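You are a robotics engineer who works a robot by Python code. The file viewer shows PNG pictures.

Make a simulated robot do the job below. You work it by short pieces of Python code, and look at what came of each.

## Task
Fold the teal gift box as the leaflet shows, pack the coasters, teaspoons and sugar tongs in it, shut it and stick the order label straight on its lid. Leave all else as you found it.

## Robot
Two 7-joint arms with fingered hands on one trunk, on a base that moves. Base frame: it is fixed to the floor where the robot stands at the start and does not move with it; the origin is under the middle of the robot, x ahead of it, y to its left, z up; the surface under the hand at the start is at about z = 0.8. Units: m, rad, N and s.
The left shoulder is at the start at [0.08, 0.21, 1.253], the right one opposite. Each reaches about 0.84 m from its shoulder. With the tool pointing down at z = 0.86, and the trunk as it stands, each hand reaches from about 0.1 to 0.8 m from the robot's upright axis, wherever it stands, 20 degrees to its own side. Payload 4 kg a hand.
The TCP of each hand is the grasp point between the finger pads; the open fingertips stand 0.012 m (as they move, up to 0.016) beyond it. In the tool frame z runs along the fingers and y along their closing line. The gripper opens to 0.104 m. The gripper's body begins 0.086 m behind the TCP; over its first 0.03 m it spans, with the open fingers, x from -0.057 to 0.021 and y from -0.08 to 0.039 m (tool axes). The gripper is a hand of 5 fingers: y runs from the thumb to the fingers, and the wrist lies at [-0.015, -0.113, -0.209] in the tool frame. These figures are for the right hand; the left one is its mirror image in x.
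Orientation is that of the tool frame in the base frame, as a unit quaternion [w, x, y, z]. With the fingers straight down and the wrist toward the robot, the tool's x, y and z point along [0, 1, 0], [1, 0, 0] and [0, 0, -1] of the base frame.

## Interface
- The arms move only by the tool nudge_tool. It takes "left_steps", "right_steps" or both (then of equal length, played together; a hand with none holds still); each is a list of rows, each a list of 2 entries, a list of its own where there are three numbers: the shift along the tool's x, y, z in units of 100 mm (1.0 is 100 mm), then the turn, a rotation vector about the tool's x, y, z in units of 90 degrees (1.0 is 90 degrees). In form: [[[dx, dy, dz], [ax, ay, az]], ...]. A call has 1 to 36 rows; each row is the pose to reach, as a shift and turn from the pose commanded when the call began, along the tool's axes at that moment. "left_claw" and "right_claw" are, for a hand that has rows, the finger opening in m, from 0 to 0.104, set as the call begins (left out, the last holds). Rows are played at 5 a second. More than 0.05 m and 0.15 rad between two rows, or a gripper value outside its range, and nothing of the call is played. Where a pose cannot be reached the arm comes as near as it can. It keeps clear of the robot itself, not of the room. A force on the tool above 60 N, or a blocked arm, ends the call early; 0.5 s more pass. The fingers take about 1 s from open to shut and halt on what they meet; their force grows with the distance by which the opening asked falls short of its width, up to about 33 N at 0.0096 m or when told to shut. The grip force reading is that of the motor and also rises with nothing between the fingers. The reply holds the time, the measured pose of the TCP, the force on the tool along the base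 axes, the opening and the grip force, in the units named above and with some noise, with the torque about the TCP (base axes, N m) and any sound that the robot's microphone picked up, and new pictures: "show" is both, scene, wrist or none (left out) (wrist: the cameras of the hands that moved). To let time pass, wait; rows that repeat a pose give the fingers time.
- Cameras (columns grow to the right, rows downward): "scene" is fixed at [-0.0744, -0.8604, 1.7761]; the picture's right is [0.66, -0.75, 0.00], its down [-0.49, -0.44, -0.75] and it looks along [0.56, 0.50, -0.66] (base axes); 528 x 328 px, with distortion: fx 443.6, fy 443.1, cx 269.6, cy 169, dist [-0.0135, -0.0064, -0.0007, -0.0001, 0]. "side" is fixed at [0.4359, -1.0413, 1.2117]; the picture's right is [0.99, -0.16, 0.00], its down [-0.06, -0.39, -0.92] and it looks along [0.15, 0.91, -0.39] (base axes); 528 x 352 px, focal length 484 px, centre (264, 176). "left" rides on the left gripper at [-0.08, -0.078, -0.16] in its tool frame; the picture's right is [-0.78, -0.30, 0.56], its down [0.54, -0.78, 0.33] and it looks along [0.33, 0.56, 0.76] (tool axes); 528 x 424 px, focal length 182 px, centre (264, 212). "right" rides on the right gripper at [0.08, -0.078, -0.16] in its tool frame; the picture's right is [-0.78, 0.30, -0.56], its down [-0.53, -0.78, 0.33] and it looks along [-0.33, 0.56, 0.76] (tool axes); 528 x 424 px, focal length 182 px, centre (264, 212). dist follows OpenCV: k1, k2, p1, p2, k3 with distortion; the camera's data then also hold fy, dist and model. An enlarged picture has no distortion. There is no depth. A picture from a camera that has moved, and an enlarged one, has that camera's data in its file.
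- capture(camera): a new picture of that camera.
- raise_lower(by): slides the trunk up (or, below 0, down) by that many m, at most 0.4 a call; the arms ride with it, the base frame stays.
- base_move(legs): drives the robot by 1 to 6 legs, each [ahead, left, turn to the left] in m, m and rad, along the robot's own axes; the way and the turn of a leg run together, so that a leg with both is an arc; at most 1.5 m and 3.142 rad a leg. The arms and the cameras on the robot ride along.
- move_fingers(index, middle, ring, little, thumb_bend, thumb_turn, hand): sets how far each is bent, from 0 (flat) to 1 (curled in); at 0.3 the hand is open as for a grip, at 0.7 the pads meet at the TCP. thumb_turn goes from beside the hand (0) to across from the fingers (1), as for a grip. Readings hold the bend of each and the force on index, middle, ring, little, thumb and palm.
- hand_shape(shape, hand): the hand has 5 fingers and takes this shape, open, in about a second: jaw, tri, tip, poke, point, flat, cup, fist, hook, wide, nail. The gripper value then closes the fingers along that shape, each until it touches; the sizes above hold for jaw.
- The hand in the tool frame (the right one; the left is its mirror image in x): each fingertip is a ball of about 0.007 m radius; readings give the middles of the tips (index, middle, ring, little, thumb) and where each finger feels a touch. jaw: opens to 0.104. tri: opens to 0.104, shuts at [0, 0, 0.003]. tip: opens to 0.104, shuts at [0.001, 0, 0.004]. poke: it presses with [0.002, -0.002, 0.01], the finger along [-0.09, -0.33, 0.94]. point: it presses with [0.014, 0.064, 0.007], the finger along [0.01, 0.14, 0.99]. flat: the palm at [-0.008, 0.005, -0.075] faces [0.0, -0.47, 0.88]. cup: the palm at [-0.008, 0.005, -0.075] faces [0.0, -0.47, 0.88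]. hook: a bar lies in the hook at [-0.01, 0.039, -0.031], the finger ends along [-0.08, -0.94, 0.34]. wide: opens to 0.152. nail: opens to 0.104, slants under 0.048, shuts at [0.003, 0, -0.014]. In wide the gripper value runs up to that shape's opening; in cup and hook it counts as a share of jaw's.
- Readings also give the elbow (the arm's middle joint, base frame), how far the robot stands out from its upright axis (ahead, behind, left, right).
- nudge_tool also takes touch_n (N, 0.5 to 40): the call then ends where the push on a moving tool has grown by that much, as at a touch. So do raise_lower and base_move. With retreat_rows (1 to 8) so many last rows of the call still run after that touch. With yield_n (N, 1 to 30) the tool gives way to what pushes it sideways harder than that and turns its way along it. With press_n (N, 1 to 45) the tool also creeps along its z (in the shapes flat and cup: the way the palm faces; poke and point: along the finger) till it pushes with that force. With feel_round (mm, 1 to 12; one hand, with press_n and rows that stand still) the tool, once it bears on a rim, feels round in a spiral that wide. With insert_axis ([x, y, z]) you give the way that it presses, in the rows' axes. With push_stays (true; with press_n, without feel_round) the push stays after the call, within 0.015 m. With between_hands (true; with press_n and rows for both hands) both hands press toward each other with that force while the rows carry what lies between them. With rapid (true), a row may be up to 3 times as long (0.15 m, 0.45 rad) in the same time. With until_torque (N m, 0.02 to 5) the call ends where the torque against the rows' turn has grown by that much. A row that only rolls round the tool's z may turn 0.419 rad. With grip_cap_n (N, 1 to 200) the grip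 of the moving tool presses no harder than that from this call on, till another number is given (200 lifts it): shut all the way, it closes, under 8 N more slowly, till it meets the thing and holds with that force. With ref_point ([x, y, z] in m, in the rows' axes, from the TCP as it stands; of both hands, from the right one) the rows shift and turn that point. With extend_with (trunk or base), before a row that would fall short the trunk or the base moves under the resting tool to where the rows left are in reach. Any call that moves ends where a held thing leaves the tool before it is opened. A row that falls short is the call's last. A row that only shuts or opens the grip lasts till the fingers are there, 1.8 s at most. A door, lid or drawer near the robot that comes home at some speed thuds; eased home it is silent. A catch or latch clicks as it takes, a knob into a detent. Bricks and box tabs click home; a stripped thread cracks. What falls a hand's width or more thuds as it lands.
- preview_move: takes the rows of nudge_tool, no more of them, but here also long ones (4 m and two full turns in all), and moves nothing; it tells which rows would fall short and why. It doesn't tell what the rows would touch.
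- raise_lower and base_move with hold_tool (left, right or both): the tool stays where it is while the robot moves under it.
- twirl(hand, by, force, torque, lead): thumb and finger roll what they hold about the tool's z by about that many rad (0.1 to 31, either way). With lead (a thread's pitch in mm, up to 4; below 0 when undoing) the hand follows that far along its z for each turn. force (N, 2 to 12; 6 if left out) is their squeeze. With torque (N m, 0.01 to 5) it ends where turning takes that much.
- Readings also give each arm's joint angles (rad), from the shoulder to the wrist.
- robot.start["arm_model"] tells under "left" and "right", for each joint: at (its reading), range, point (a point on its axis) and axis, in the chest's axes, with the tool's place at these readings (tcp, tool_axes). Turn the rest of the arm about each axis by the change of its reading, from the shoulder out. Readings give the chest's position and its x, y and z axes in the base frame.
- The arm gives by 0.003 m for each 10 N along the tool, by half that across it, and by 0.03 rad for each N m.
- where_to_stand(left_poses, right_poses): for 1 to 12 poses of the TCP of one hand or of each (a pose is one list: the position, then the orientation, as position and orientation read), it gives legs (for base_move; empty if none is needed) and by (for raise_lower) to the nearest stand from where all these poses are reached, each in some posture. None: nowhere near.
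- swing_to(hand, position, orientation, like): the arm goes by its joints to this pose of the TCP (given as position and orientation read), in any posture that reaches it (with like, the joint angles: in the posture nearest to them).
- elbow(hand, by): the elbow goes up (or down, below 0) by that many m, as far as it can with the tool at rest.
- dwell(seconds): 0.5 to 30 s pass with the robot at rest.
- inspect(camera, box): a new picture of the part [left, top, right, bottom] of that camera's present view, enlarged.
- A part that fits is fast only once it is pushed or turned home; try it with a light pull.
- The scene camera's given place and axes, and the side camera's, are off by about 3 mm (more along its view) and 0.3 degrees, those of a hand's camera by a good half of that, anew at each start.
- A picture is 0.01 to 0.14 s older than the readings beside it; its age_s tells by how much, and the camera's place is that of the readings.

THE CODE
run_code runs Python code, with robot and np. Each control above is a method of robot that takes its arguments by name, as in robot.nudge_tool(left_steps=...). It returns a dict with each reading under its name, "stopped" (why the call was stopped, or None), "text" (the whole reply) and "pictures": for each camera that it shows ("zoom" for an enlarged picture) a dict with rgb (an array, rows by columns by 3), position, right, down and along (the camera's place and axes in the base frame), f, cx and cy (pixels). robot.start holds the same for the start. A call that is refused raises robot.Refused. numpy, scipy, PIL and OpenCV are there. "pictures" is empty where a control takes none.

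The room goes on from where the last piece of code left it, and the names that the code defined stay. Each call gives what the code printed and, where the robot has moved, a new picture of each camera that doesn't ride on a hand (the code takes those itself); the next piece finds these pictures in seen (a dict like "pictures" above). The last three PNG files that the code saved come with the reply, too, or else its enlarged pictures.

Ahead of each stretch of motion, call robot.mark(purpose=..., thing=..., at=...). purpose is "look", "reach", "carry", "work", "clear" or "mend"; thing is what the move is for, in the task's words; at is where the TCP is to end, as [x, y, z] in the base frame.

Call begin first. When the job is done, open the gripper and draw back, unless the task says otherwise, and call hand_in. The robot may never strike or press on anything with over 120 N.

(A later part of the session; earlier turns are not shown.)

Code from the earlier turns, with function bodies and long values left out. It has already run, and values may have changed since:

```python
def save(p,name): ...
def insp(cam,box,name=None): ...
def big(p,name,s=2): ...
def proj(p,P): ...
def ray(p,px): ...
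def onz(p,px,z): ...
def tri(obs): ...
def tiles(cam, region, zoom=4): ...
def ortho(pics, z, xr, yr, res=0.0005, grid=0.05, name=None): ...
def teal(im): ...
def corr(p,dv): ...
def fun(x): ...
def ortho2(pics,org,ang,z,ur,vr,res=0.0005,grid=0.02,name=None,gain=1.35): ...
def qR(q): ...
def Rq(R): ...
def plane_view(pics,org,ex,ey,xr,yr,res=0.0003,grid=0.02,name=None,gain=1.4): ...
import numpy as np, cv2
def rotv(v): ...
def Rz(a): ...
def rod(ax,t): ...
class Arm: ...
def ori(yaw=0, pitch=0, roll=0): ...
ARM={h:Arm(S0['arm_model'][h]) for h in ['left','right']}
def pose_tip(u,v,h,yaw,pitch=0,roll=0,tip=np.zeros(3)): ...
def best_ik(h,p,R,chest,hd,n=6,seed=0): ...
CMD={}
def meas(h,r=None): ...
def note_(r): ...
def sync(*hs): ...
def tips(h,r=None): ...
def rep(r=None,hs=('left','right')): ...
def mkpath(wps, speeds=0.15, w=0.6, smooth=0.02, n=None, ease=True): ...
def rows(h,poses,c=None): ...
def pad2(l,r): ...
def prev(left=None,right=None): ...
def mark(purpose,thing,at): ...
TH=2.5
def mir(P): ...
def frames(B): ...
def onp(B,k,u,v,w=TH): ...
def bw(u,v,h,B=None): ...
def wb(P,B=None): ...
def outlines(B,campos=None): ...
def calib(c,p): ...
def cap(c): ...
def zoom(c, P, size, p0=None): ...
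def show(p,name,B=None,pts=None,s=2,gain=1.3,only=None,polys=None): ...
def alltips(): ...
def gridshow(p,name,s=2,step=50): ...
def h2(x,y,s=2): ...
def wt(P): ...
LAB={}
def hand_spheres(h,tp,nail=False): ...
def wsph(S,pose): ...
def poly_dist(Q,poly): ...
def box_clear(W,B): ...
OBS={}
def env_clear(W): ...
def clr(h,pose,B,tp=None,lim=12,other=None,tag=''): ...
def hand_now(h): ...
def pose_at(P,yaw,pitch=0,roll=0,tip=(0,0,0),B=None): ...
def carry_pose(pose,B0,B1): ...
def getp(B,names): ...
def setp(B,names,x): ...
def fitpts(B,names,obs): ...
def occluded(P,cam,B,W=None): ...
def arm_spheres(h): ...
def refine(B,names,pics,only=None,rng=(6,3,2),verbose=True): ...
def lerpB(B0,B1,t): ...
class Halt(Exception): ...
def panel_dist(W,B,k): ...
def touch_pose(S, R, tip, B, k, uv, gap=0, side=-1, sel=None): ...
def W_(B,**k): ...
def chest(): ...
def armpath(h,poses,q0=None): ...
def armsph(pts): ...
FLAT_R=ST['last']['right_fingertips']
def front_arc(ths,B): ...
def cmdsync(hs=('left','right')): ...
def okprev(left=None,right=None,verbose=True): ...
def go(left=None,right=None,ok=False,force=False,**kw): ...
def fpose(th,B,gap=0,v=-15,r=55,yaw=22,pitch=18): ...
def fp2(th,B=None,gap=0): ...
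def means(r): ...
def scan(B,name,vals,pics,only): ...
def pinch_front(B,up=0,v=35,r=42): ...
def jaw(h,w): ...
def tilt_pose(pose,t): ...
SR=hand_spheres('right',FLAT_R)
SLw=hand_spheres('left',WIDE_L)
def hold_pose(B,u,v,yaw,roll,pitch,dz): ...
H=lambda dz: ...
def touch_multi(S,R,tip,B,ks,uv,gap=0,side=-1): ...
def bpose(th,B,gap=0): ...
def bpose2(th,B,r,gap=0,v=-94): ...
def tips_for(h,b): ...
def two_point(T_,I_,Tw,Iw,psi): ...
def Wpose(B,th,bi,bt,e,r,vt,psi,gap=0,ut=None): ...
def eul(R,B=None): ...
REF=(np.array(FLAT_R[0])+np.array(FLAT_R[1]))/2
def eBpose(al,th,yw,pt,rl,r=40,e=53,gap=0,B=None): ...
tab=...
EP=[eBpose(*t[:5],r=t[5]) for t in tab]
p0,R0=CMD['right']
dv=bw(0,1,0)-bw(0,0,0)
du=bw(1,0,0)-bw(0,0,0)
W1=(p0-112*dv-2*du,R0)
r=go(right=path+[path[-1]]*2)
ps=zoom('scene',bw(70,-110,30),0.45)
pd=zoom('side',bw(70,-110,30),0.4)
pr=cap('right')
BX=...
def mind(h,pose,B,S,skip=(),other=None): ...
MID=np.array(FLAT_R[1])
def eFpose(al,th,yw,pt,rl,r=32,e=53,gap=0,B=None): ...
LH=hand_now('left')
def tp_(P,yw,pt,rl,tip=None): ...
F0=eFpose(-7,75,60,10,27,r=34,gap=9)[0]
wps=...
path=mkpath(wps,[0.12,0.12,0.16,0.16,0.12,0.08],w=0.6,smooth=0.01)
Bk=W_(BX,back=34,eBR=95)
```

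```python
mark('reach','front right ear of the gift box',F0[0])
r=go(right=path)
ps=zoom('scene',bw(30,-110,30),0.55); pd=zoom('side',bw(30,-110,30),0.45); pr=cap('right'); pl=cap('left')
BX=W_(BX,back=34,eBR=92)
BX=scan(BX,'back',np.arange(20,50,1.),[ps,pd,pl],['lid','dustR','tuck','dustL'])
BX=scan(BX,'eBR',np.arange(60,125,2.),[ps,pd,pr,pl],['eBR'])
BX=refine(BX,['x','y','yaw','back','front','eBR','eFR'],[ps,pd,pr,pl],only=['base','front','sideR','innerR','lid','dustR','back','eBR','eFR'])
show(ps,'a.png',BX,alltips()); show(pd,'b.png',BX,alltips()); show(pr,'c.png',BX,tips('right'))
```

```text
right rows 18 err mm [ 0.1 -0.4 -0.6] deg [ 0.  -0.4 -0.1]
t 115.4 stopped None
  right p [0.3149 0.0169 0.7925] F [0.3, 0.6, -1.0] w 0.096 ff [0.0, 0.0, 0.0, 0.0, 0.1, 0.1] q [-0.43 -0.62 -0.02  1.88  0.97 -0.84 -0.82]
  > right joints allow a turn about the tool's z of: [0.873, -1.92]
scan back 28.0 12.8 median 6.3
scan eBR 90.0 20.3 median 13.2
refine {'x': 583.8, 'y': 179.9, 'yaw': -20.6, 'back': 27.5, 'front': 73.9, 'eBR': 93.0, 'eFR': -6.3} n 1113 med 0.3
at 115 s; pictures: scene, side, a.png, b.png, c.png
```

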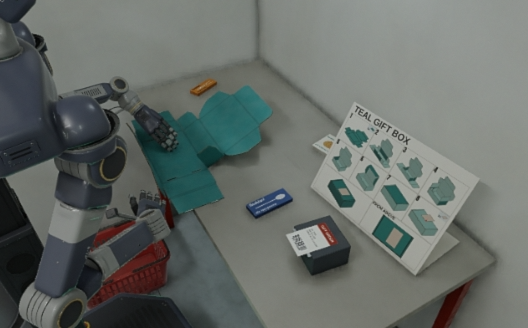

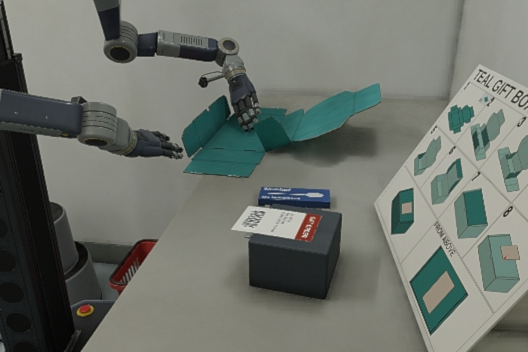

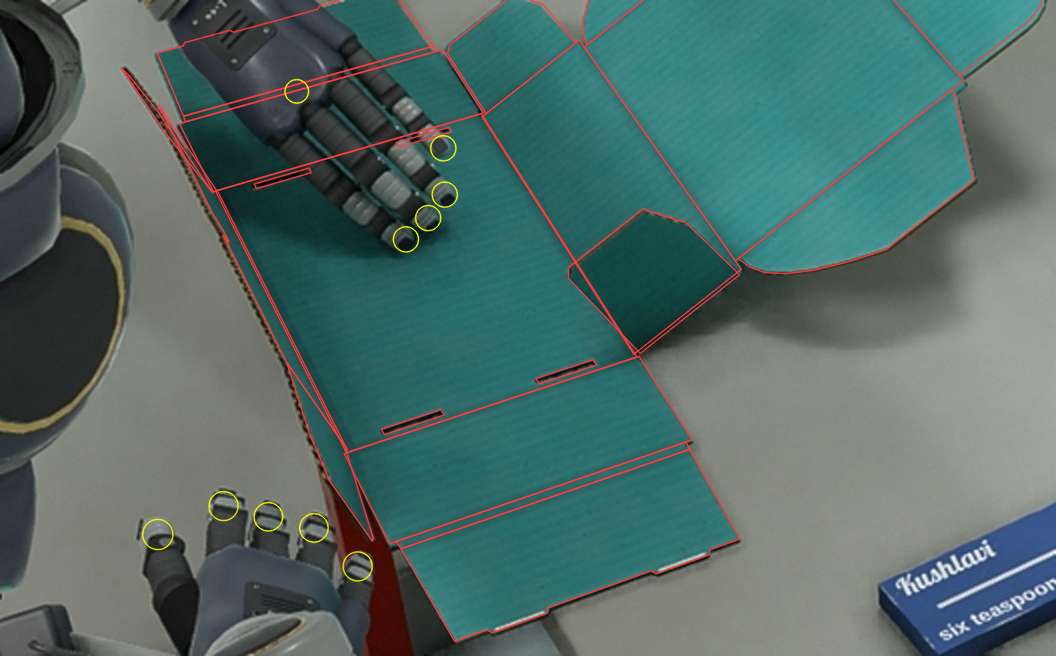

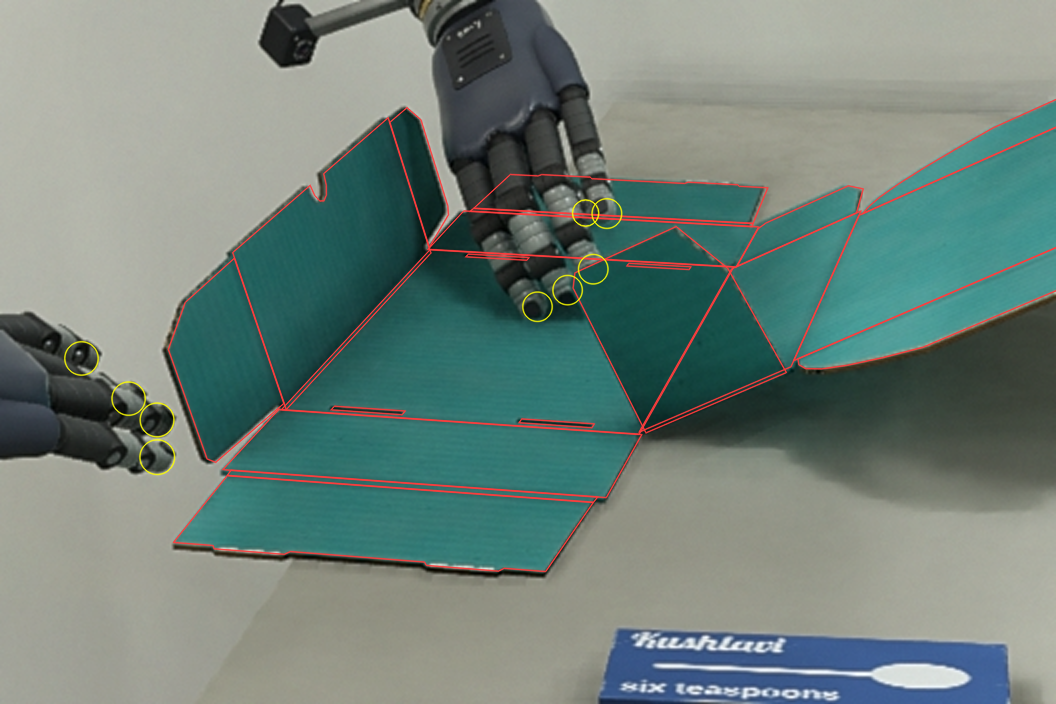

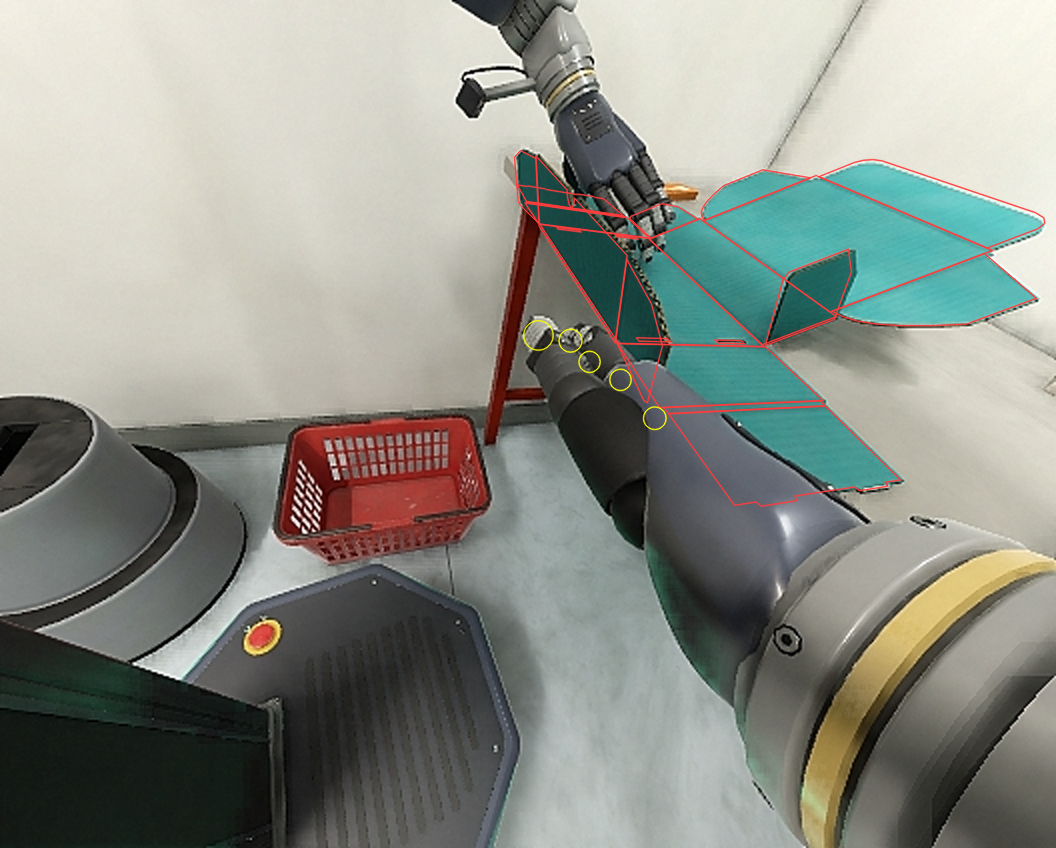

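```python
Mear=lambda al: np.interp(al,[-7,0,12,45,96,133,175],[0,0.06,0.1,0.085,0.067,0.05,0.052])
def eFeq(al,yw,pt,rl,r,e=53):
    th=74.
    for i in range(14):
        pose,f,L=eFpose(al,th,yw,pt,rl,r=r,e=e); rc=np.clip(-L[0]-79.3,3,68); ec=np.clip(-L[1]-120,10,74)
        th=0.6*th+0.4*(74+Mear(al)*rc/ec*np.cos(np.radians(al))/0.0025)
    return pose,th,f,rc,ec
FP=[]
for al,yw,pt,rl,r_ in [(10,60,10,27,35),(30,60,10,27,35),(50,62,9,27,34),(70,64,8,26,32),(90,68,6,25,30),(115,74,3,23,28),(140,80,0,20,26),(160,85,-2,18,26),(175,88,-3,16,26)]:
    pose,th,f,rc,ec=eFeq(al,yw,pt,rl,r_); FP.append(pose); Bk=W_(BX,front=th,eFR=al)
    print(al,round(th),f,round(rc),round(ec),np.round(wb(pose[0]+pose[1]@MID)),end=' '); clr('right',pose,Bk,FLAT_R,lim=20,other=LH)
print([ (round(e,4),np.round(q,2).tolist()) for q,e,_ in armpath('right',FP)][::2])
path=mkpath([CMD['right']]+FP,0.07,w=0.6,smooth=0.005); print(len(path),okprev(right=path))
```

```text
10 87 ring 27 73 [ -92. -176.   36.]  eFR:ring 0 innerR:little 16 sideR:ring 19 stripR:ring 19
30 85 ring 27 74 [ -67. -172.   37.]  eFR:ring 0 innerR:little 18
50 88 middle 34 53 [ -46. -160.   37.]  eFR:middle 0 innerR:little 18 stripR:little 18
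70 80 middle 32 53 [ -38. -146.   41.]  eFR:middle 0
90 74 middle 30 53 [ -37. -128.   45.]  eFR:middle 0
115 65 middle 28 53 [ -47. -105.   50.]  eFR:index -1
140 56 index 47 39 [-58. -87.  47.]  eFR:index 0
160 52 index 47 40 [-70. -75.  42.]  eFR:index 0 front:index 13
175 50 index 47 41 [-79. -69.  35.]  eFR:index 0 front:index 4
[(np.float64(0.0), [-0.44, -0.52, 0.1, 1.89, 0.98, -0.99, -0.78]), (np.float64(0.0), [-0.45, -0.31, 0.18, 1.79, 0.94, -1.14, -0.74]), (np.float64(0.0), [-0.5, -0.14, 0.17, 1.75, 0.82, -1.28, -0.66]), (np.float64(0.0), [-0.57, 0.05, 0.11, 1.69, 0.66, -1.45, -0.62]), (np.float64(0.0), [-0.62, 0.12, 0.07, 1.63, 0.59, -1.49, -0.67])]
15 True
at 115 s; pictures: scene, side
```

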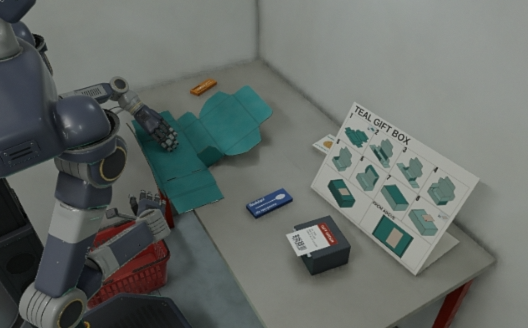

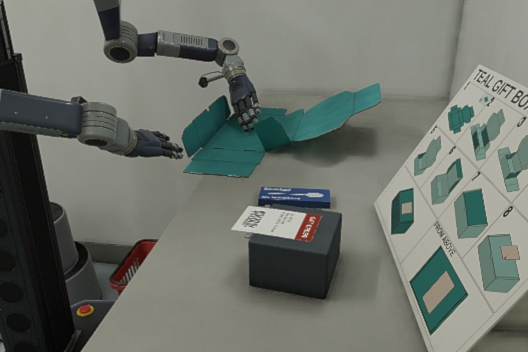

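```python
mark('work','front right ear of the gift box',FP[-1][0])
r=go(right=path+[path[-1]]*2)
print('L',r['left_ft_force'],r['right_touch'])
ps=zoom('scene',bw(-60,-90,30),0.4); pd=zoom('side',bw(-60,-90,30),0.35); pl=cap('left'); pr=cap('right')
Bk=scan(W_(BX,eFR=172),'front',np.arange(40,80,1.),[ps,pd,pl,pr],['front','eFL'])
Bk=refine(Bk,['front','eFR'],[ps,pd,pl,pr],only=['front','eFR','eFL'])
show(ps,'a.png',Bk,alltips()); show(pd,'b.png',Bk,alltips()); show(pl,'c.png',Bk,tips('right'))
```

```text
right rows 17 err mm [-1.1 -0.3  0.9] deg [0.2 0.3 0.1]
t 119.3 stopped None
  right p [0.4295 0.0506 0.8264] F [1.5, 0.6, 0.4] w 0.0001 ff [0.9, 0.0, 0.1, 0.0, 0.0, 0.0] q [-0.6   0.11  0.04  1.64  0.59 -1.48 -0.66]
  > right joints allow a turn about the tool's z of: [1.92, -2.793]
L [-2.4, -1.1, 27.2] [[0.0152, 0.0981, -0.0193], None, None, None, None]
scan front 52.0 19.1 median 14.1
refine {'front': 52.3, 'eFR': 173.6} n 260 med 0.48
at 119 s; pictures: scene, side, a.png, b.png, c.png
```

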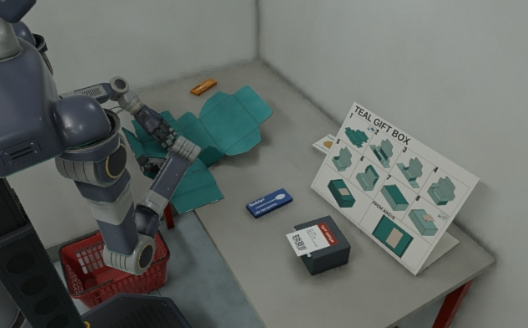

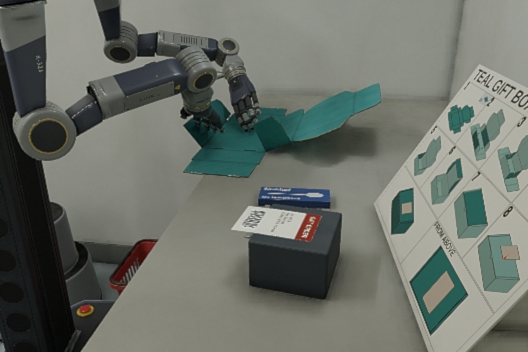

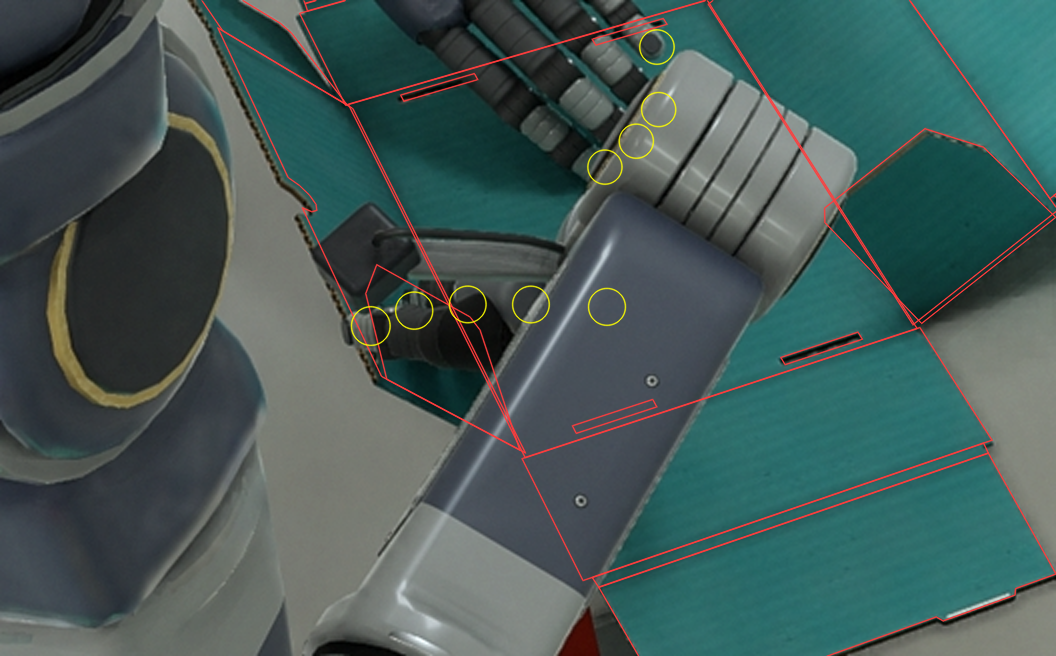

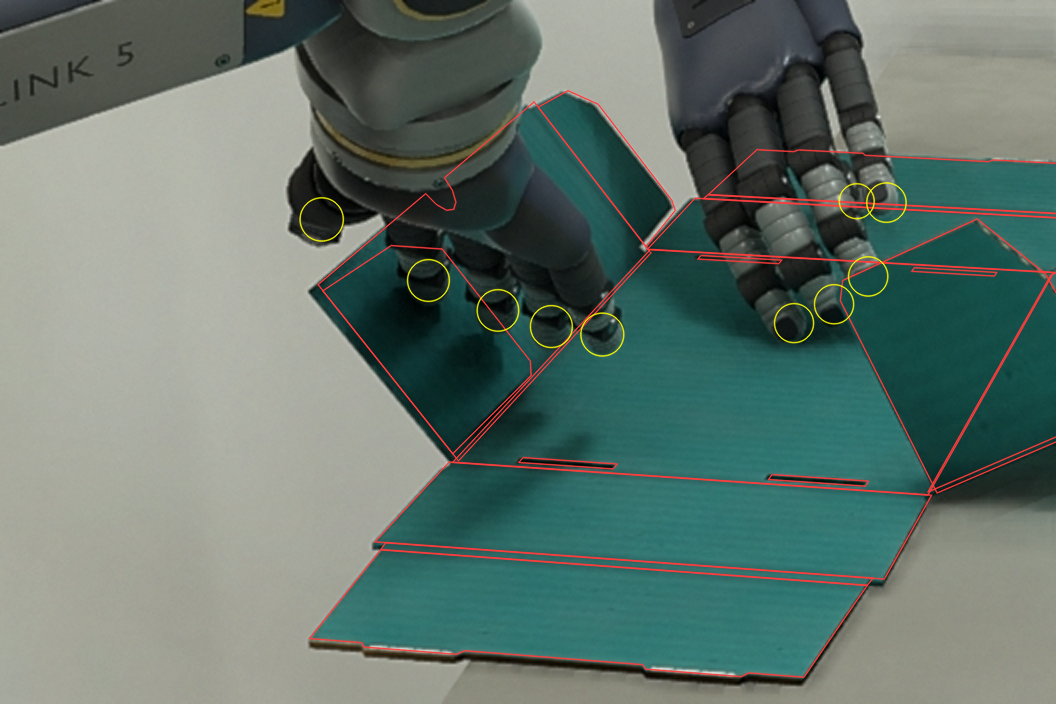

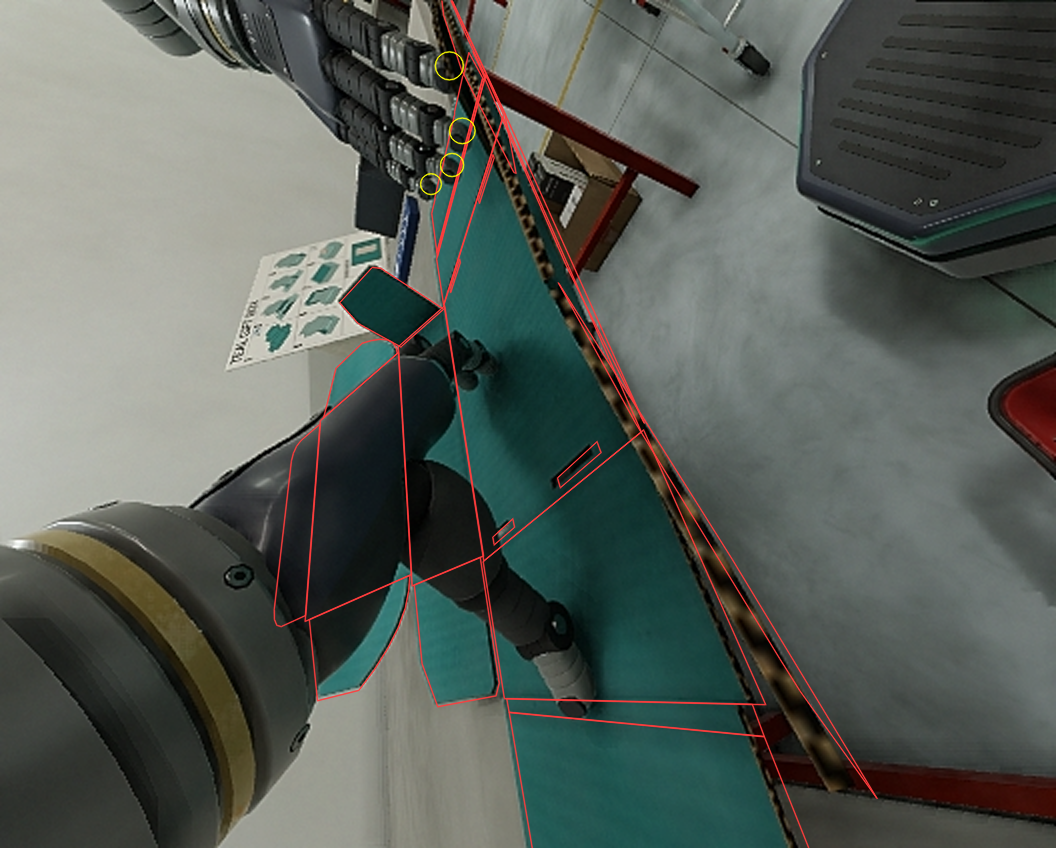

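```python
c_,Rc_=chest(); rs=np.random.RandomState(0)
def iks(h,pose,n=25):
    A=ARM[h]; out=[]
    for i in range(n):
        q0=A.rng[:,0]+rs.rand(7)*(A.rng[:,1]-A.rng[:,0])
        q,e,pts=A.ik(Rc_.T@(pose[0]-c_),Rc_.T@pose[1],q0,it=50,center=0.15)
        if e<0.002: out.append((A.margin(q).min(),q,c_+pts@Rc_.T))
    out.sort(key=lambda x:-x[0]); res=[]
    for o in out:
        if all(np.abs(o[1]-x[1]).max()>0.8 for x in res): res.append(o)
    return res
BX=W_(BX,front=74,eFR=93)
for th,r_,v,yw,pt,rl in [(27.5,300,30,0,0,0),(27.5,300,30,0,-10,-30),(27.5,300,60,-20,0,-30),(90,255,10,0,5,0),(90,265,20,0,5,-30),(90,270,30,0,5,-50)]:
    P=onp(W_(BX,back=th),'tuck',79.3+r_,v,TH/2); R=ori(BX['yaw']+yw,pt,rl); pose=(P-(R@[0,0.059,-0.005] if th<80 else 0),R)
    print((th,r_,v,yw,pt,rl),np.round(pose[0],3))
    for m,q,pts in iks('left',pose,14)[:3]: print('    ',round(m,2),np.round(q,2),'elbow',np.round(pts[3],2))
    t=robot.preview_move(left_steps=rows('left',[pose]))['text']; print('    ',[l[:150] for l in t.split('\n') if 'fingertips' not in l])
```

```text
(27.5, 300, 30, 0, 0, 0) [0.862 0.107 0.934]
     0.8 [-0.21  1.02  0.69  0.84 -0.28 -1.14 -0.51] elbow [0.47 0.12 1.08]
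     0.8 [ 0.31  1.02 -0.67  0.84  0.57 -1.07 -0.01] elbow [0.49 0.27 1.08]
     0.57 [-0.34  1.53  2.    0.84  1.86  0.77  2.18] elbow [0.5  0.06 1.25]
     ['left hand would fall short: row 1 (row 1: joint 1 at its end (1 is at the shoulder); short by 0.221 m and 1.012 rad; another posture of the arm reache']
(27.5, 300, 30, 0, -10, -30) [0.862 0.105 0.945]
     0.15 [ 0.12  1.33  1.11  0.18 -0.42 -1.2  -0.43] elbow [0.53 0.19 1.17]
     0.15 [0.12 1.4  1.89 0.18 1.96 1.15 2.66] elbow [0.54 0.19 1.21]
     0.15 [ 0.3   1.34 -1.28  0.18  1.88 -1.09 -0.29] elbow [0.53 0.28 1.18]
     ['left hand would fall short: row 1 (row 1: joint 1 at its end (1 is at the shoulder); short by 0.259 m and 1.396 rad; another posture of the arm reache']
(27.5, 300, 60, -20, 0, -30) [0.882 0.151 0.935]
     ['left hand would fall short: row 1 (row 1: joint 1 at its end (1 is at the shoulder); short by 0.261 m and 1.169 rad; no clear posture reaches the last']
(90, 255, 10, 0, 5, 0) [0.662 0.161 1.056]
     0.56 [-0.82  1.54  1.55  1.97  2.3   1.43  1.77] elbow [ 0.39 -0.04  1.25]
     0.34 [ 0.81  0.77 -0.81  1.97  0.61 -1.66  0.21] elbow [0.4  0.36 1.03]
     0.2 [-0.64  0.92  1.04  1.97 -0.36 -1.81 -0.84] elbow [0.39 0.05 1.06]
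     ['left hand would fall short: row 1 (row 1: joint 1, 2 at its end (1 is at the shoulder); short by 0.043 m and 0.227 rad; another posture of the arm rea']
(90, 265, 20, 0, 5, -30) [0.665 0.171 1.066]
     0.65 [ 1.22  0.99 -1.11  1.74  1.4  -1.25  0.25] elbow [0.35 0.45 1.08]
     0.32 [-0.34  1.85  1.91  1.74  2.1   1.66  1.7 ] elbow [0.48 0.07 1.34]
     0.28 [-0.37  1.76  1.83  1.74 -0.96 -1.73 -1.4 ] elbow [0.49 0.06 1.32]
     ['every row is in reach']
(90, 270, 30, 0, 5, -50) [0.669 0.18  1.071]
     0.49 [ 1.01  0.72 -0.64  1.53  1.45 -1.52  0.09] elbow [0.36 0.37 1.02]
     0.4 [ 1.25  1.76 -2.05  1.53  0.03  0.69  2.45] elbow [0.37 0.49 1.32]
     0.2 [ 1.1   1.96 -2.35  1.53 -2.59 -0.76 -1.04] elbow [0.4  0.45 1.38]
     ['every row is in reach']
at 119 s; pictures: scene, side
```

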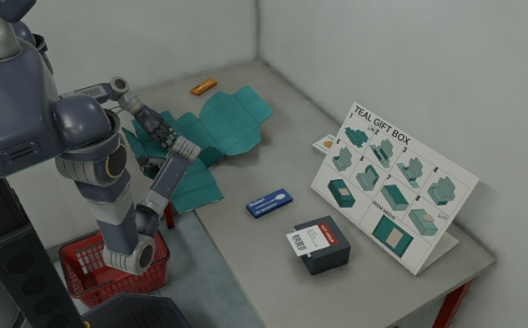

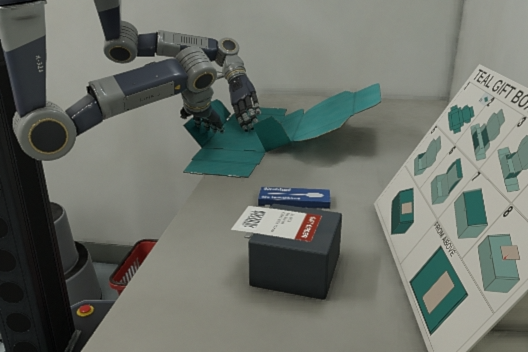

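```python
def pv(h,poses):
    t=robot.preview_move(**{h+'_steps':rows(h,poses)})['text']; return [l[:170] for l in t.split('\n') if 'fingertips' not in l]
JL=jaw('left',0.104); FT=np.array([0.003,0.059,0.004])
up=(CMD['left'][0]+np.array([0,0,0.10]),CMD['left'][1])
hook=pose_at((358,15,150),0,0,0,FT,BX)
for via in [[((-20,60,200),-30,5,0)],[((-60,60,160),0,10,0)],[((-80,0,140),10,10,0)],[((-100,-40,160),10,10,0)],[((-60,0,160),0,10,20)],[((0,0,160),0,10,20)],[((20,0,140),-20,0,30),((100,0,160),0,0,10)],[((-30,0,110),-30,0,30),((-30,-20,130),10,0,20)]]:
    wps=[up]+[pose_at(P,a,b,c,(0,0,0),BX) for P,a,b,c in via]+[hook]
    print(via,pv('left',wps))
print(robot.swing_to.__doc__)
```

```text
[((-20, 60, 200), -30, 5, 0)] ['left hand would fall short: row 3 (row 3: joint 1, 2 at its end (1 is at the shoulder); short by 0.231 m and 0.384 rad; another posture of the arm reaches the last pose; ']
[((-60, 60, 160), 0, 10, 0)] ['every row is in reach']
[((-80, 0, 140), 10, 10, 0)] ['every row is in reach']
[((-100, -40, 160), 10, 10, 0)] ["left hand would fall short: row 2 (row 2: the arm would meet the robot's body; short by 0.011 m and 0.087 rad; another posture of the arm reaches the last pose; with exte"]
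[((-60, 0, 160), 0, 10, 20)] ['every row is in reach']
[((0, 0, 160), 0, 10, 20)] ['every row is in reach']
[((20, 0, 140), -20, 0, 30), ((100, 0, 160), 0, 0, 10)] ['every row is in reach']
[((-30, 0, 110), -30, 0, 30), ((-30, -20, 130), 10, 0, 20)] ['every row is in reach']
None
at 119 s; pictures: scene, side
```

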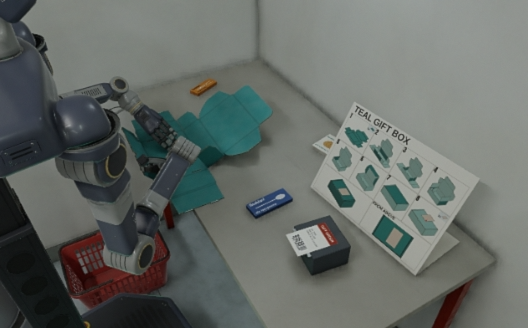

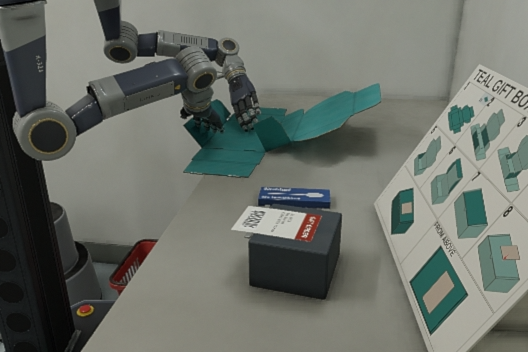

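```python
OBS['label']=(list(np.min([wt(p) for p in LAB],0)-[0,0,0.004]),list(np.max([wt(p) for p in LAB],0)+[0,0,0.004])); print(OBS['label'])
UND=tp_((-52,-257,-15),55,30,0)
rw=[CMD['right'],eFpose(135,60,80,0,19,r=28,gap=5)[0],eFpose(92,74,72,6,16,r=32,gap=12)[0],tp_((-52,-215,50),64,16,8),tp_((-80,-290,28),56,27,1),tp_((-80,-298,-14),55,30,0),UND]
pr_=mkpath(rw,[0.12,0.12,0.17,0.17,0.12,0.09],w=0.6,smooth=0.008)
p0,R0=CMD['left']
lw=[CMD['left'],(p0+[0,0,0.035],R0),pose_at((0,70,105),-62,1,28,(0,0,0),BX),pose_at((20,5,140),-20,0,26,(0,0,0),BX),pose_at((110,0,165),0,0,10,(0,0,0),BX)]
pl_=[CMD['left']]*4+mkpath(lw,[0.1,0.17,0.17,0.17],w=0.62,smooth=0.012)
pl_,pr_=pad2(pl_,pr_); print(len(pl_),okprev(pl_,pr_))
for i,(a,b) in enumerate(zip(pl_,pr_)):
    print(i,'L %.0f %s %s'%mind('left',a,BX,SLw,other=wsph(SR,b)),'| R %.0f %s %s'%mind('right',b,BX,SR))
print([ (round(e,4),np.round(q,2).tolist()) for q,e,_ in armpath('right',pr_)][::5])
```

```text
Traceback (most recent call last):
  File "code93", line 1, in <module>
    OBS['label']=(list(np.min([wt(p) for p in LAB],0)-[0,0,0.004]),list(np.max([wt(p) for p in LAB],0)+[0,0,0.004])); print(OBS['label'])
                               ~~^^^
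  File "code19", line 2, in wt
    def wt(P): return np.asarray(P)@RT
                      ~~~~~~~~~~~~~^~~
numpy._core._exceptions._UFuncNoLoopError: ufunc 'matmul' did not contain a loop with signature matching types (dtype('<U2'), dtype('float64')) -> None
at 119 s; pictures: none, as the robot has not moved
```

```python
LB=np.array([wt(p) for p in LAB.values()]); OBS['label']=(list(LB.min(0)-[0,0,0.004]),list(LB.max(0)+[0,0,0.004])); print(np.round(OBS['label'],3))
UND=tp_((-52,-257,-15),55,30,0)
rw=[CMD['right'],eFpose(135,60,80,0,19,r=28,gap=5)[0],eFpose(92,74,72,6,16,r=32,gap=12)[0],tp_((-52,-215,50),64,16,8),tp_((-80,-290,28),56,27,1),tp_((-80,-298,-14),55,30,0),UND]
pr_=mkpath(rw,[0.12,0.12,0.17,0.17,0.12,0.09],w=0.6,smooth=0.008)
p0,R0=CMD['left']
lw=[CMD['left'],(p0+[0,0,0.035],R0),pose_at((0,70,105),-62,1,28,(0,0,0),BX),pose_at((20,5,140),-20,0,26,(0,0,0),BX),pose_at((110,0,165),0,0,10,(0,0,0),BX)]
pl_=[CMD['left']]*4+mkpath(lw,[0.1,0.17,0.17,0.17],w=0.62,smooth=0.012)
pl_,pr_=pad2(pl_,pr_); print(len(pl_),okprev(pl_,pr_))
for i,(a,b) in enumerate(zip(pl_,pr_)):
    print(i,'L %.0f %s %s'%mind('left',a,BX,SLw,other=wsph(SR,b)),'| R %.0f %s %s'%mind('right',b,BX,SR))
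print([ (round(e,4),np.round(q,2).tolist()) for q,e,_ in armpath('right',pr_)][::5])
```

```text
[[ 0.602 -0.314  0.797]
 [ 0.739 -0.184  0.88 ]]
20 True
0 L -7 sideL thumb | R -8 eFR ring
1 L -7 sideL thumb | R -8 eFR middle
2 L -7 sideL thumb | R -5 eFR middle
3 L -7 sideL thumb | R 24 eFR middle
4 L -7 base index | R 38 stripR ring
5 L 10 sideL thumb | R 39 innerR ring
6 L 33 sideL thumb | R 32 innerR ring
7 L 59 front thumb | R 23 innerR middle
8 L 62 eFL thumb | R 17 innerR middle
9 L 64 front thumb | R 16 innerR middle
10 L 64 front thumb | R 15 innerR middle
11 L 67 front thumb | R 8 innerR middle
12 L 70 front thumb | R 3 innerR middle
13 L 75 front thumb | R 1 innerR middle
14 L 81 front thumb | R 1 innerR middle
15 L 91 front thumb | R 1 innerR middle
16 L 109 lid index | R 1 innerR middle
17 L 104 lid index | R 1 innerR middle
18 L 98 lid index | R 1 innerR middle
19 L 96 lid index | R 1 innerR middle
[(np.float64(0.0), [-0.58, 0.1, 0.06, 1.65, 0.6, -1.48, -0.65]), (np.float64(0.0), [-0.43, -0.59, 0.18, 1.93, 1.0, -0.85, -1.09]), (np.float64(0.0), [-0.16, -0.72, 0.15, 1.49, 1.96, -0.77, -2.31]), (np.float64(0.0), [-0.16, -0.65, 0.06, 1.48, 1.92, -0.67, -2.26])]
at 119 s; pictures: scene, side
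```

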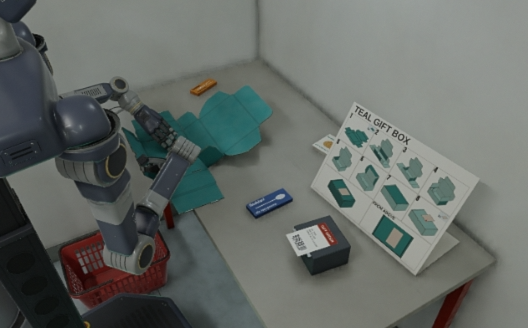

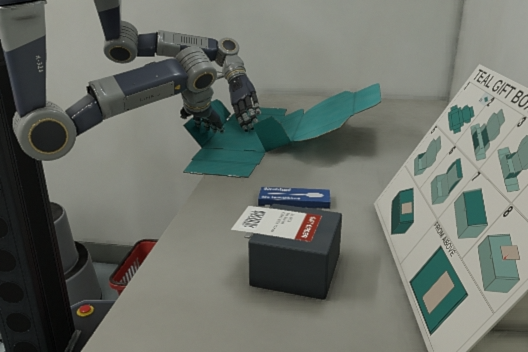

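```python
WAIT=tp_((-76,-296,-20),55,30,0)
rw=[CMD['right'],eFpose(135,60,80,0,19,r=28,gap=5)[0],eFpose(92,74,72,6,16,r=32,gap=12)[0],tp_((-52,-215,50),64,16,8),tp_((-80,-296,30),56,27,1),WAIT]
pr_=mkpath(rw,[0.11,0.11,0.15,0.15,0.1],w=0.6,smooth=0.008)
pl_=[CMD['left']]*4+mkpath(lw,[0.08,0.16,0.16,0.16],w=0.6,smooth=0.012)
mark('reach','lid of the gift box, to hold the back wall upright',pl_[-1][0])
r=go(left=pl_,right=pr_)
ps=zoom('scene',bw(80,-30,30),0.75); pd=zoom('side',bw(80,-60,30),0.6); pr=cap('right'); pl=cap('left')
BX=scan(BX,'eFR',np.arange(60,125,2.),[ps,pd,pr,pl],['eFR'])
BX=refine(BX,['x','y','yaw','back','front','eBR','eFR'],[ps,pd,pr,pl])
show(ps,'a.png',BX,alltips()); show(pd,'b.png',BX,alltips()); show(pl,'c.png',BX,tips('left'))
```

```text
left rows 21 err mm [-0.7 -0.2 -0.2] deg [ 0.2 -0.  -0.1]
right rows 21 err mm [-0.9  1.   0.6] deg [ 0.  -0.  -0.1]
t 125.0 stopped None
  left p [0.686  0.141  0.9644] F [0.3, -0.3, -0.5] w 0.1512 ff [0.1, 0.0, 0.1, 0.0, 0.1, 0.1] q [-0.86  0.75  1.15  1.81 -0.44 -1.44 -0.76]
  right p [ 0.3335 -0.1069  0.711 ] F [0.0, 0.3, 0.3] w 0.0959 ff [0.1, 0.0, 0.0, 0.0, 0.0, 0.0] q [-0.1  -0.72  0.17  1.46  1.92 -0.84 -2.33]
  > left joints allow a turn about the tool's z of: [2.443, -3.316]
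  > right joints allow a turn about the tool's z of: [0.698, -3.84]
scan eFR 96.0 8.1 median 7.1
refine {'x': 582.4, 'y': 180.1, 'yaw': -20.4, 'back': 27.0, 'front': 61.6, 'eBR': 91.0, 'eFR': 96.4} n 1822 med 0.41
at 125 s; pictures: scene, side, a.png, b.png, c.png
```

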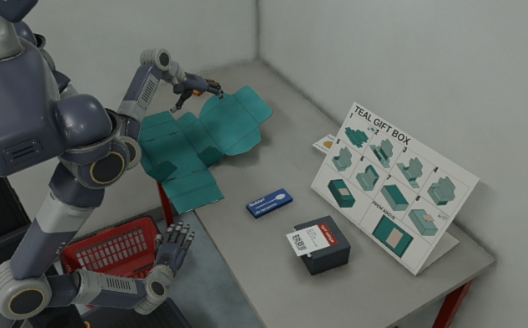

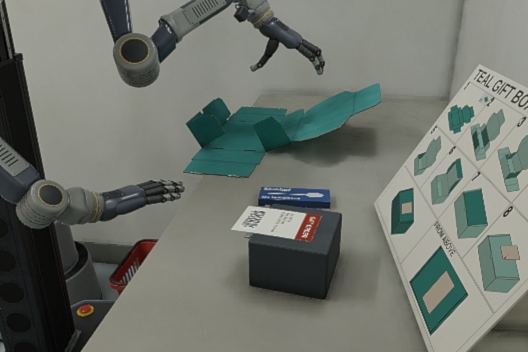

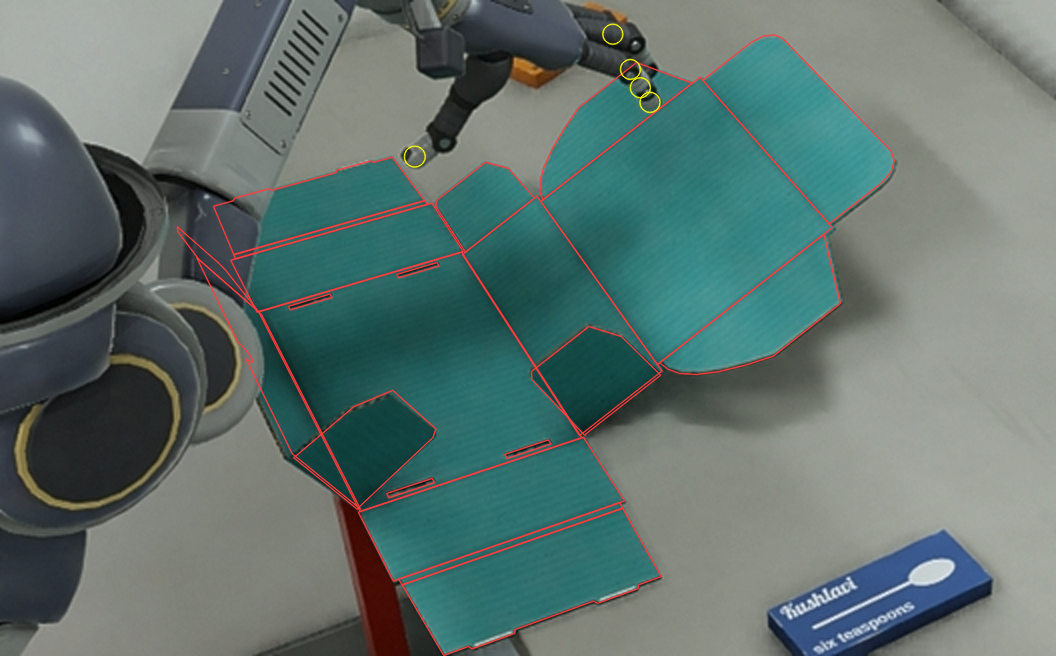

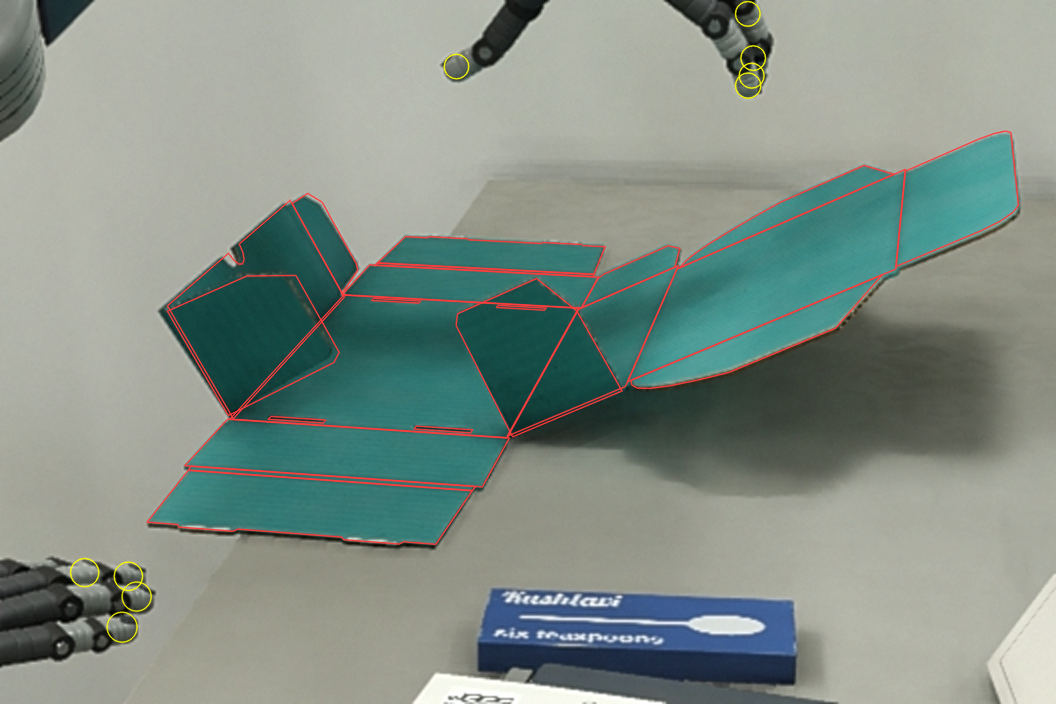

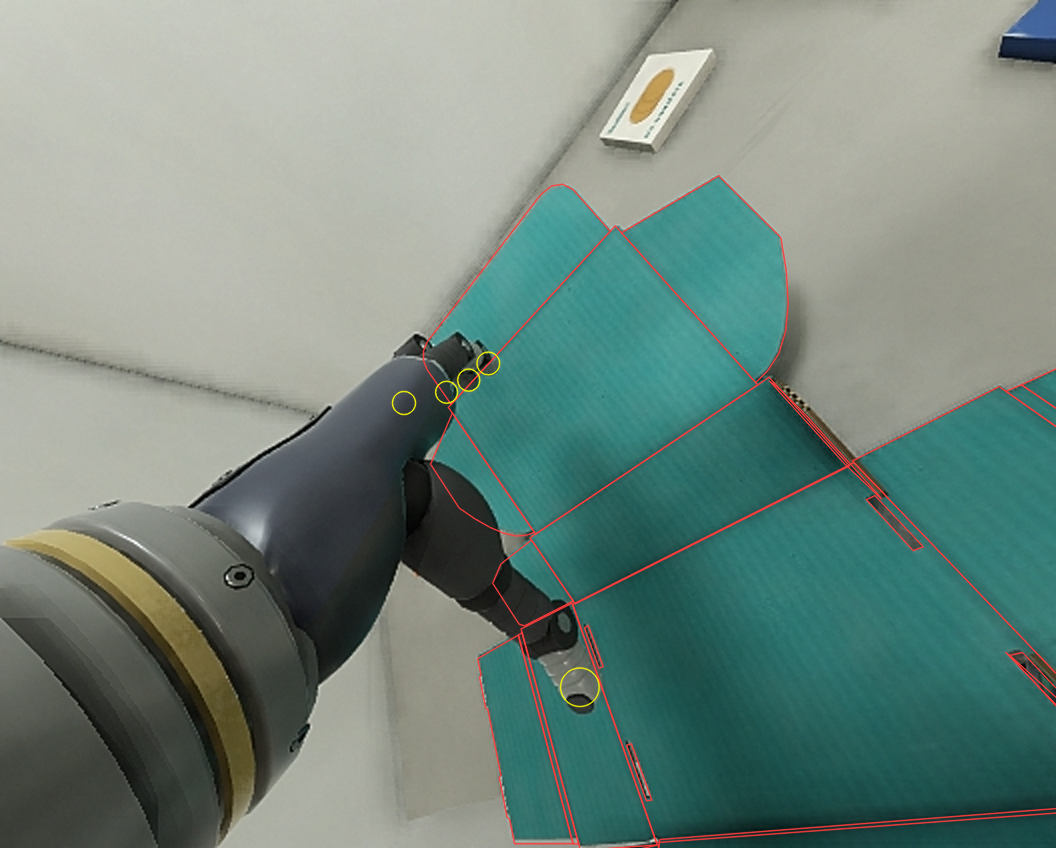

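```python
SJL=hand_spheres('left',JL)
def hookpose(th,depth,pt,rl,gap=0):
    E=wb(onp(W_(BX,back=th),'tuck',374,0,0)); return pose_at((E[0]+8.5+gap-depth*np.tan(np.radians(-pt)),0,E[2]-depth),0,pt,rl,FT,BX)
HK=[hookpose(27,-38,-2,2,14),hookpose(27,22,-6,0,10),hookpose(31,22,-6,0),hookpose(40,23,-6,-2),hookpose(50,25,-5,-5),hookpose(60,28,-4,-8),hookpose(70,34,-3,-11)]
pl_=mkpath([CMD['left']]+HK,[0.17,0.09,0.07,0.11,0.12,0.12,0.1],w=0.6,smooth=0.008)
print(len(pl_),okprev(pl_))
for th,p in zip([27,27,31,40,50,60,70],HK): print(np.round(wb(p[0])),end=' '); clr('left',p,W_(BX,back=th),JL,lim=25)
print(['%.0f %s %s'%mind('left',p,BX,SJL) for p in pl_[:13]])
```

```text
21 True
[307.  -3. 178.]  
[300.  -3. 122.]  tuck:index 9
[280.  -3. 140.]  tuck:index -1
[254.  -3. 177.]  tuck:index -1
[218.  -3. 211.]  tuck:little -1
[176.  -2. 236.]  tuck:little -3
[129.  -2. 251.]  tuck:little -6
['88 lid index', '75 lid index', '61 lid index', '48 tuck index', '35 tuck index', '28 tuck index', '28 tuck index', '16 tuck index', '11 tuck index', '5 tuck index', '-4 tuck index', '-3 tuck middle', '18 tuck middle']
at 125 s; pictures: scene, side
```

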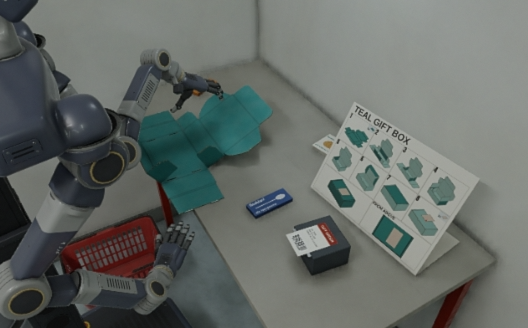

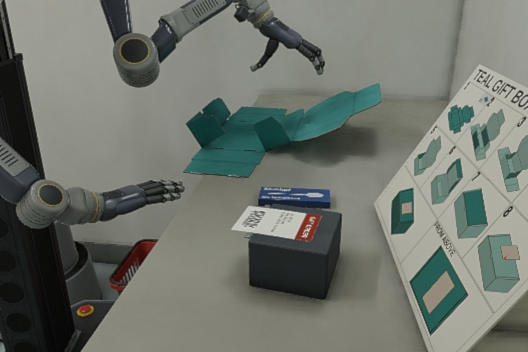

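```python
def hookpose(th,depth,pt,rl,gap=0,v=-15):
    E=wb(onp(W_(BX,back=th),'tuck',374,0,0)); return pose_at((E[0]+8.5+gap-depth*np.tan(np.radians(-pt)),v,E[2]-depth),0,pt,rl,FT,BX)
PRS=lambda h: tp_((10,-146,h),76,16,0)
pr_=mkpath([CMD['right'],tp_((-74,-292,34),58,27,0),tp_((-5,-175,34),73,18,0),PRS(22),PRS(5)],[0.1,0.14,0.08,0.035],w=0.6,smooth=0.006)
pl_=mkpath([CMD['left'],hookpose(27,-40,-2,2,14),hookpose(27,22,-6,0,10)],[0.12,0.07],w=0.6,smooth=0.008,n=len(pr_))
print(len(pr_),okprev(pl_,pr_))
print(['%.0f %s %s'%mind('right',p,BX,SR) for p in pr_]); print(['%.0f %s'%mind('left',p,BX,SJL)[:2] for p in pl_])
for th in (40,60,88): clr('right',PRS(9),W_(BX,back=th),FLAT_R,lim=25)
```

```text
14 True
['18 innerR middle', '13 innerR middle', '19 innerR middle', '25 innerR middle', '23 innerR index', '22 innerR index', '23 innerR index', '23 sideR index', '21 sideR index', '16 sideR index', '10 sideR index', '3 sideR index', '-3 sideR index', '-5 sideR index']
['90 lid', '81 lid', '72 lid', '62 lid', '53 tuck', '43 tuck', '34 tuck', '29 tuck', '34 tuck', '26 tuck', '15 tuck', '11 tuck', '9 tuck', '9 tuck']
 sideR:index -1 table:index 1 stripR:little 10 innerR:little 13 base:middle 17
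 sideR:index -1 table:index 1 stripR:little 10 innerR:little 13 base:middle 17
 sideR:index -1 table:index 1 stripR:little 10 innerR:little 13 base:middle 17 eBR:middle 19
at 125 s; pictures: scene, side
```

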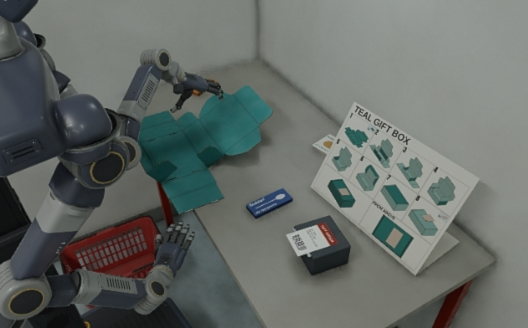

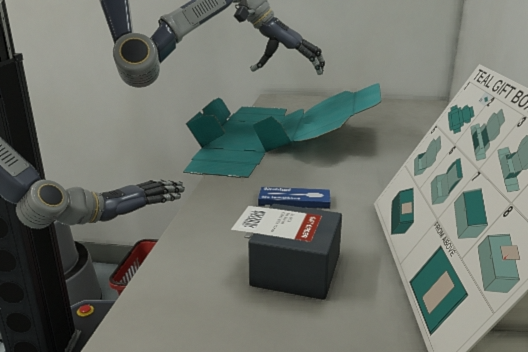

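```python
PRS=lambda h: tp_((20,-146,h),76,16,0)
pr_=mkpath([CMD['right'],tp_((-74,-292,34),58,27,0),tp_((5,-172,34),73,18,0),PRS(22),PRS(5)],[0.1,0.14,0.08,0.035],w=0.6,smooth=0.006)
pl_=mkpath([CMD['left'],hookpose(27,-40,-2,2,14),hookpose(27,22,-6,0,10)],[0.12,0.07],w=0.6,smooth=0.008,n=len(pr_))
mark('reach','gift box: hold the blank and hook the lid',pl_[-1][0])
r=go(left=pl_,right=pr_,left_claw=0.104)
print(np.round(np.array(r['left_fingertips'])*1000),r['left_elbow'],r['right_elbow']); print(np.round(wb(alltips())))
ps=zoom('scene',bw(150,-30,30),0.7); pd=zoom('side',bw(170,-60,50),0.55); pl=cap('left')
BX=refine(BX,['x','y','yaw','back','front'],[ps,pd,pl])
show(ps,'a.png',BX,alltips()); show(pd,'b.png',BX,alltips())
```

```text
left rows 14 err mm [ 2.2 -0.  -2.2] deg [0.3 0.  0.1]
right rows 14 err mm [0.4 0.6 0.6] deg [ 0.6 -0.  -0.1]
t 128.3 stopped None
  left p [0.8599 0.0586 0.9195] F [-0.5, 0.9, 1.2] w 0.1043 ff [0.1, 0.0, 0.0, 0.0, 0.0, 0.1] q [-0.34  1.16  0.98  0.69 -0.65 -1.09 -0.45]
  right p [ 0.4872 -0.0367  0.7579] F [-0.7, 0.0, 2.2] w 0.0959 ff [1.0, 1.6, 0.5, 0.0, 0.0, 0.1] q [-0.59 -0.19  0.32  1.57  0.96 -0.91 -1.28]
  > left joints allow a turn about the tool's z of: [0.698, -1.047]
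  > right joints allow a turn about the tool's z of: [3.665, -2.443]
[[ -6.  58.   3.]
 [ 10.  59.   4.]
 [ 27.  59.  -0.]
 [ 42.  57. -19.]
 [ -0. -60.   1.]] [0.4784, 0.0765, 1.1238] [0.1053, -0.2099, 0.9634]
[[ 360.  -23.  110.]
 [ 361.   -7.  110.]
 [ 361.   10.  114.]
 [ 361.   25.  133.]
 [ 243.  -18.  125.]
 [  -4. -151.    9.]
 [  21. -146.    9.]
 [  40. -160.    9.]
 [  55. -189.   14.]
 [ -42. -188.   20.]]
refine {'x': 582.7, 'y': 179.9, 'yaw': -20.5, 'back': 27.0, 'front': 58.5} n 1025 med 0.26
at 128 s; pictures: scene, side, a.png, b.png
```

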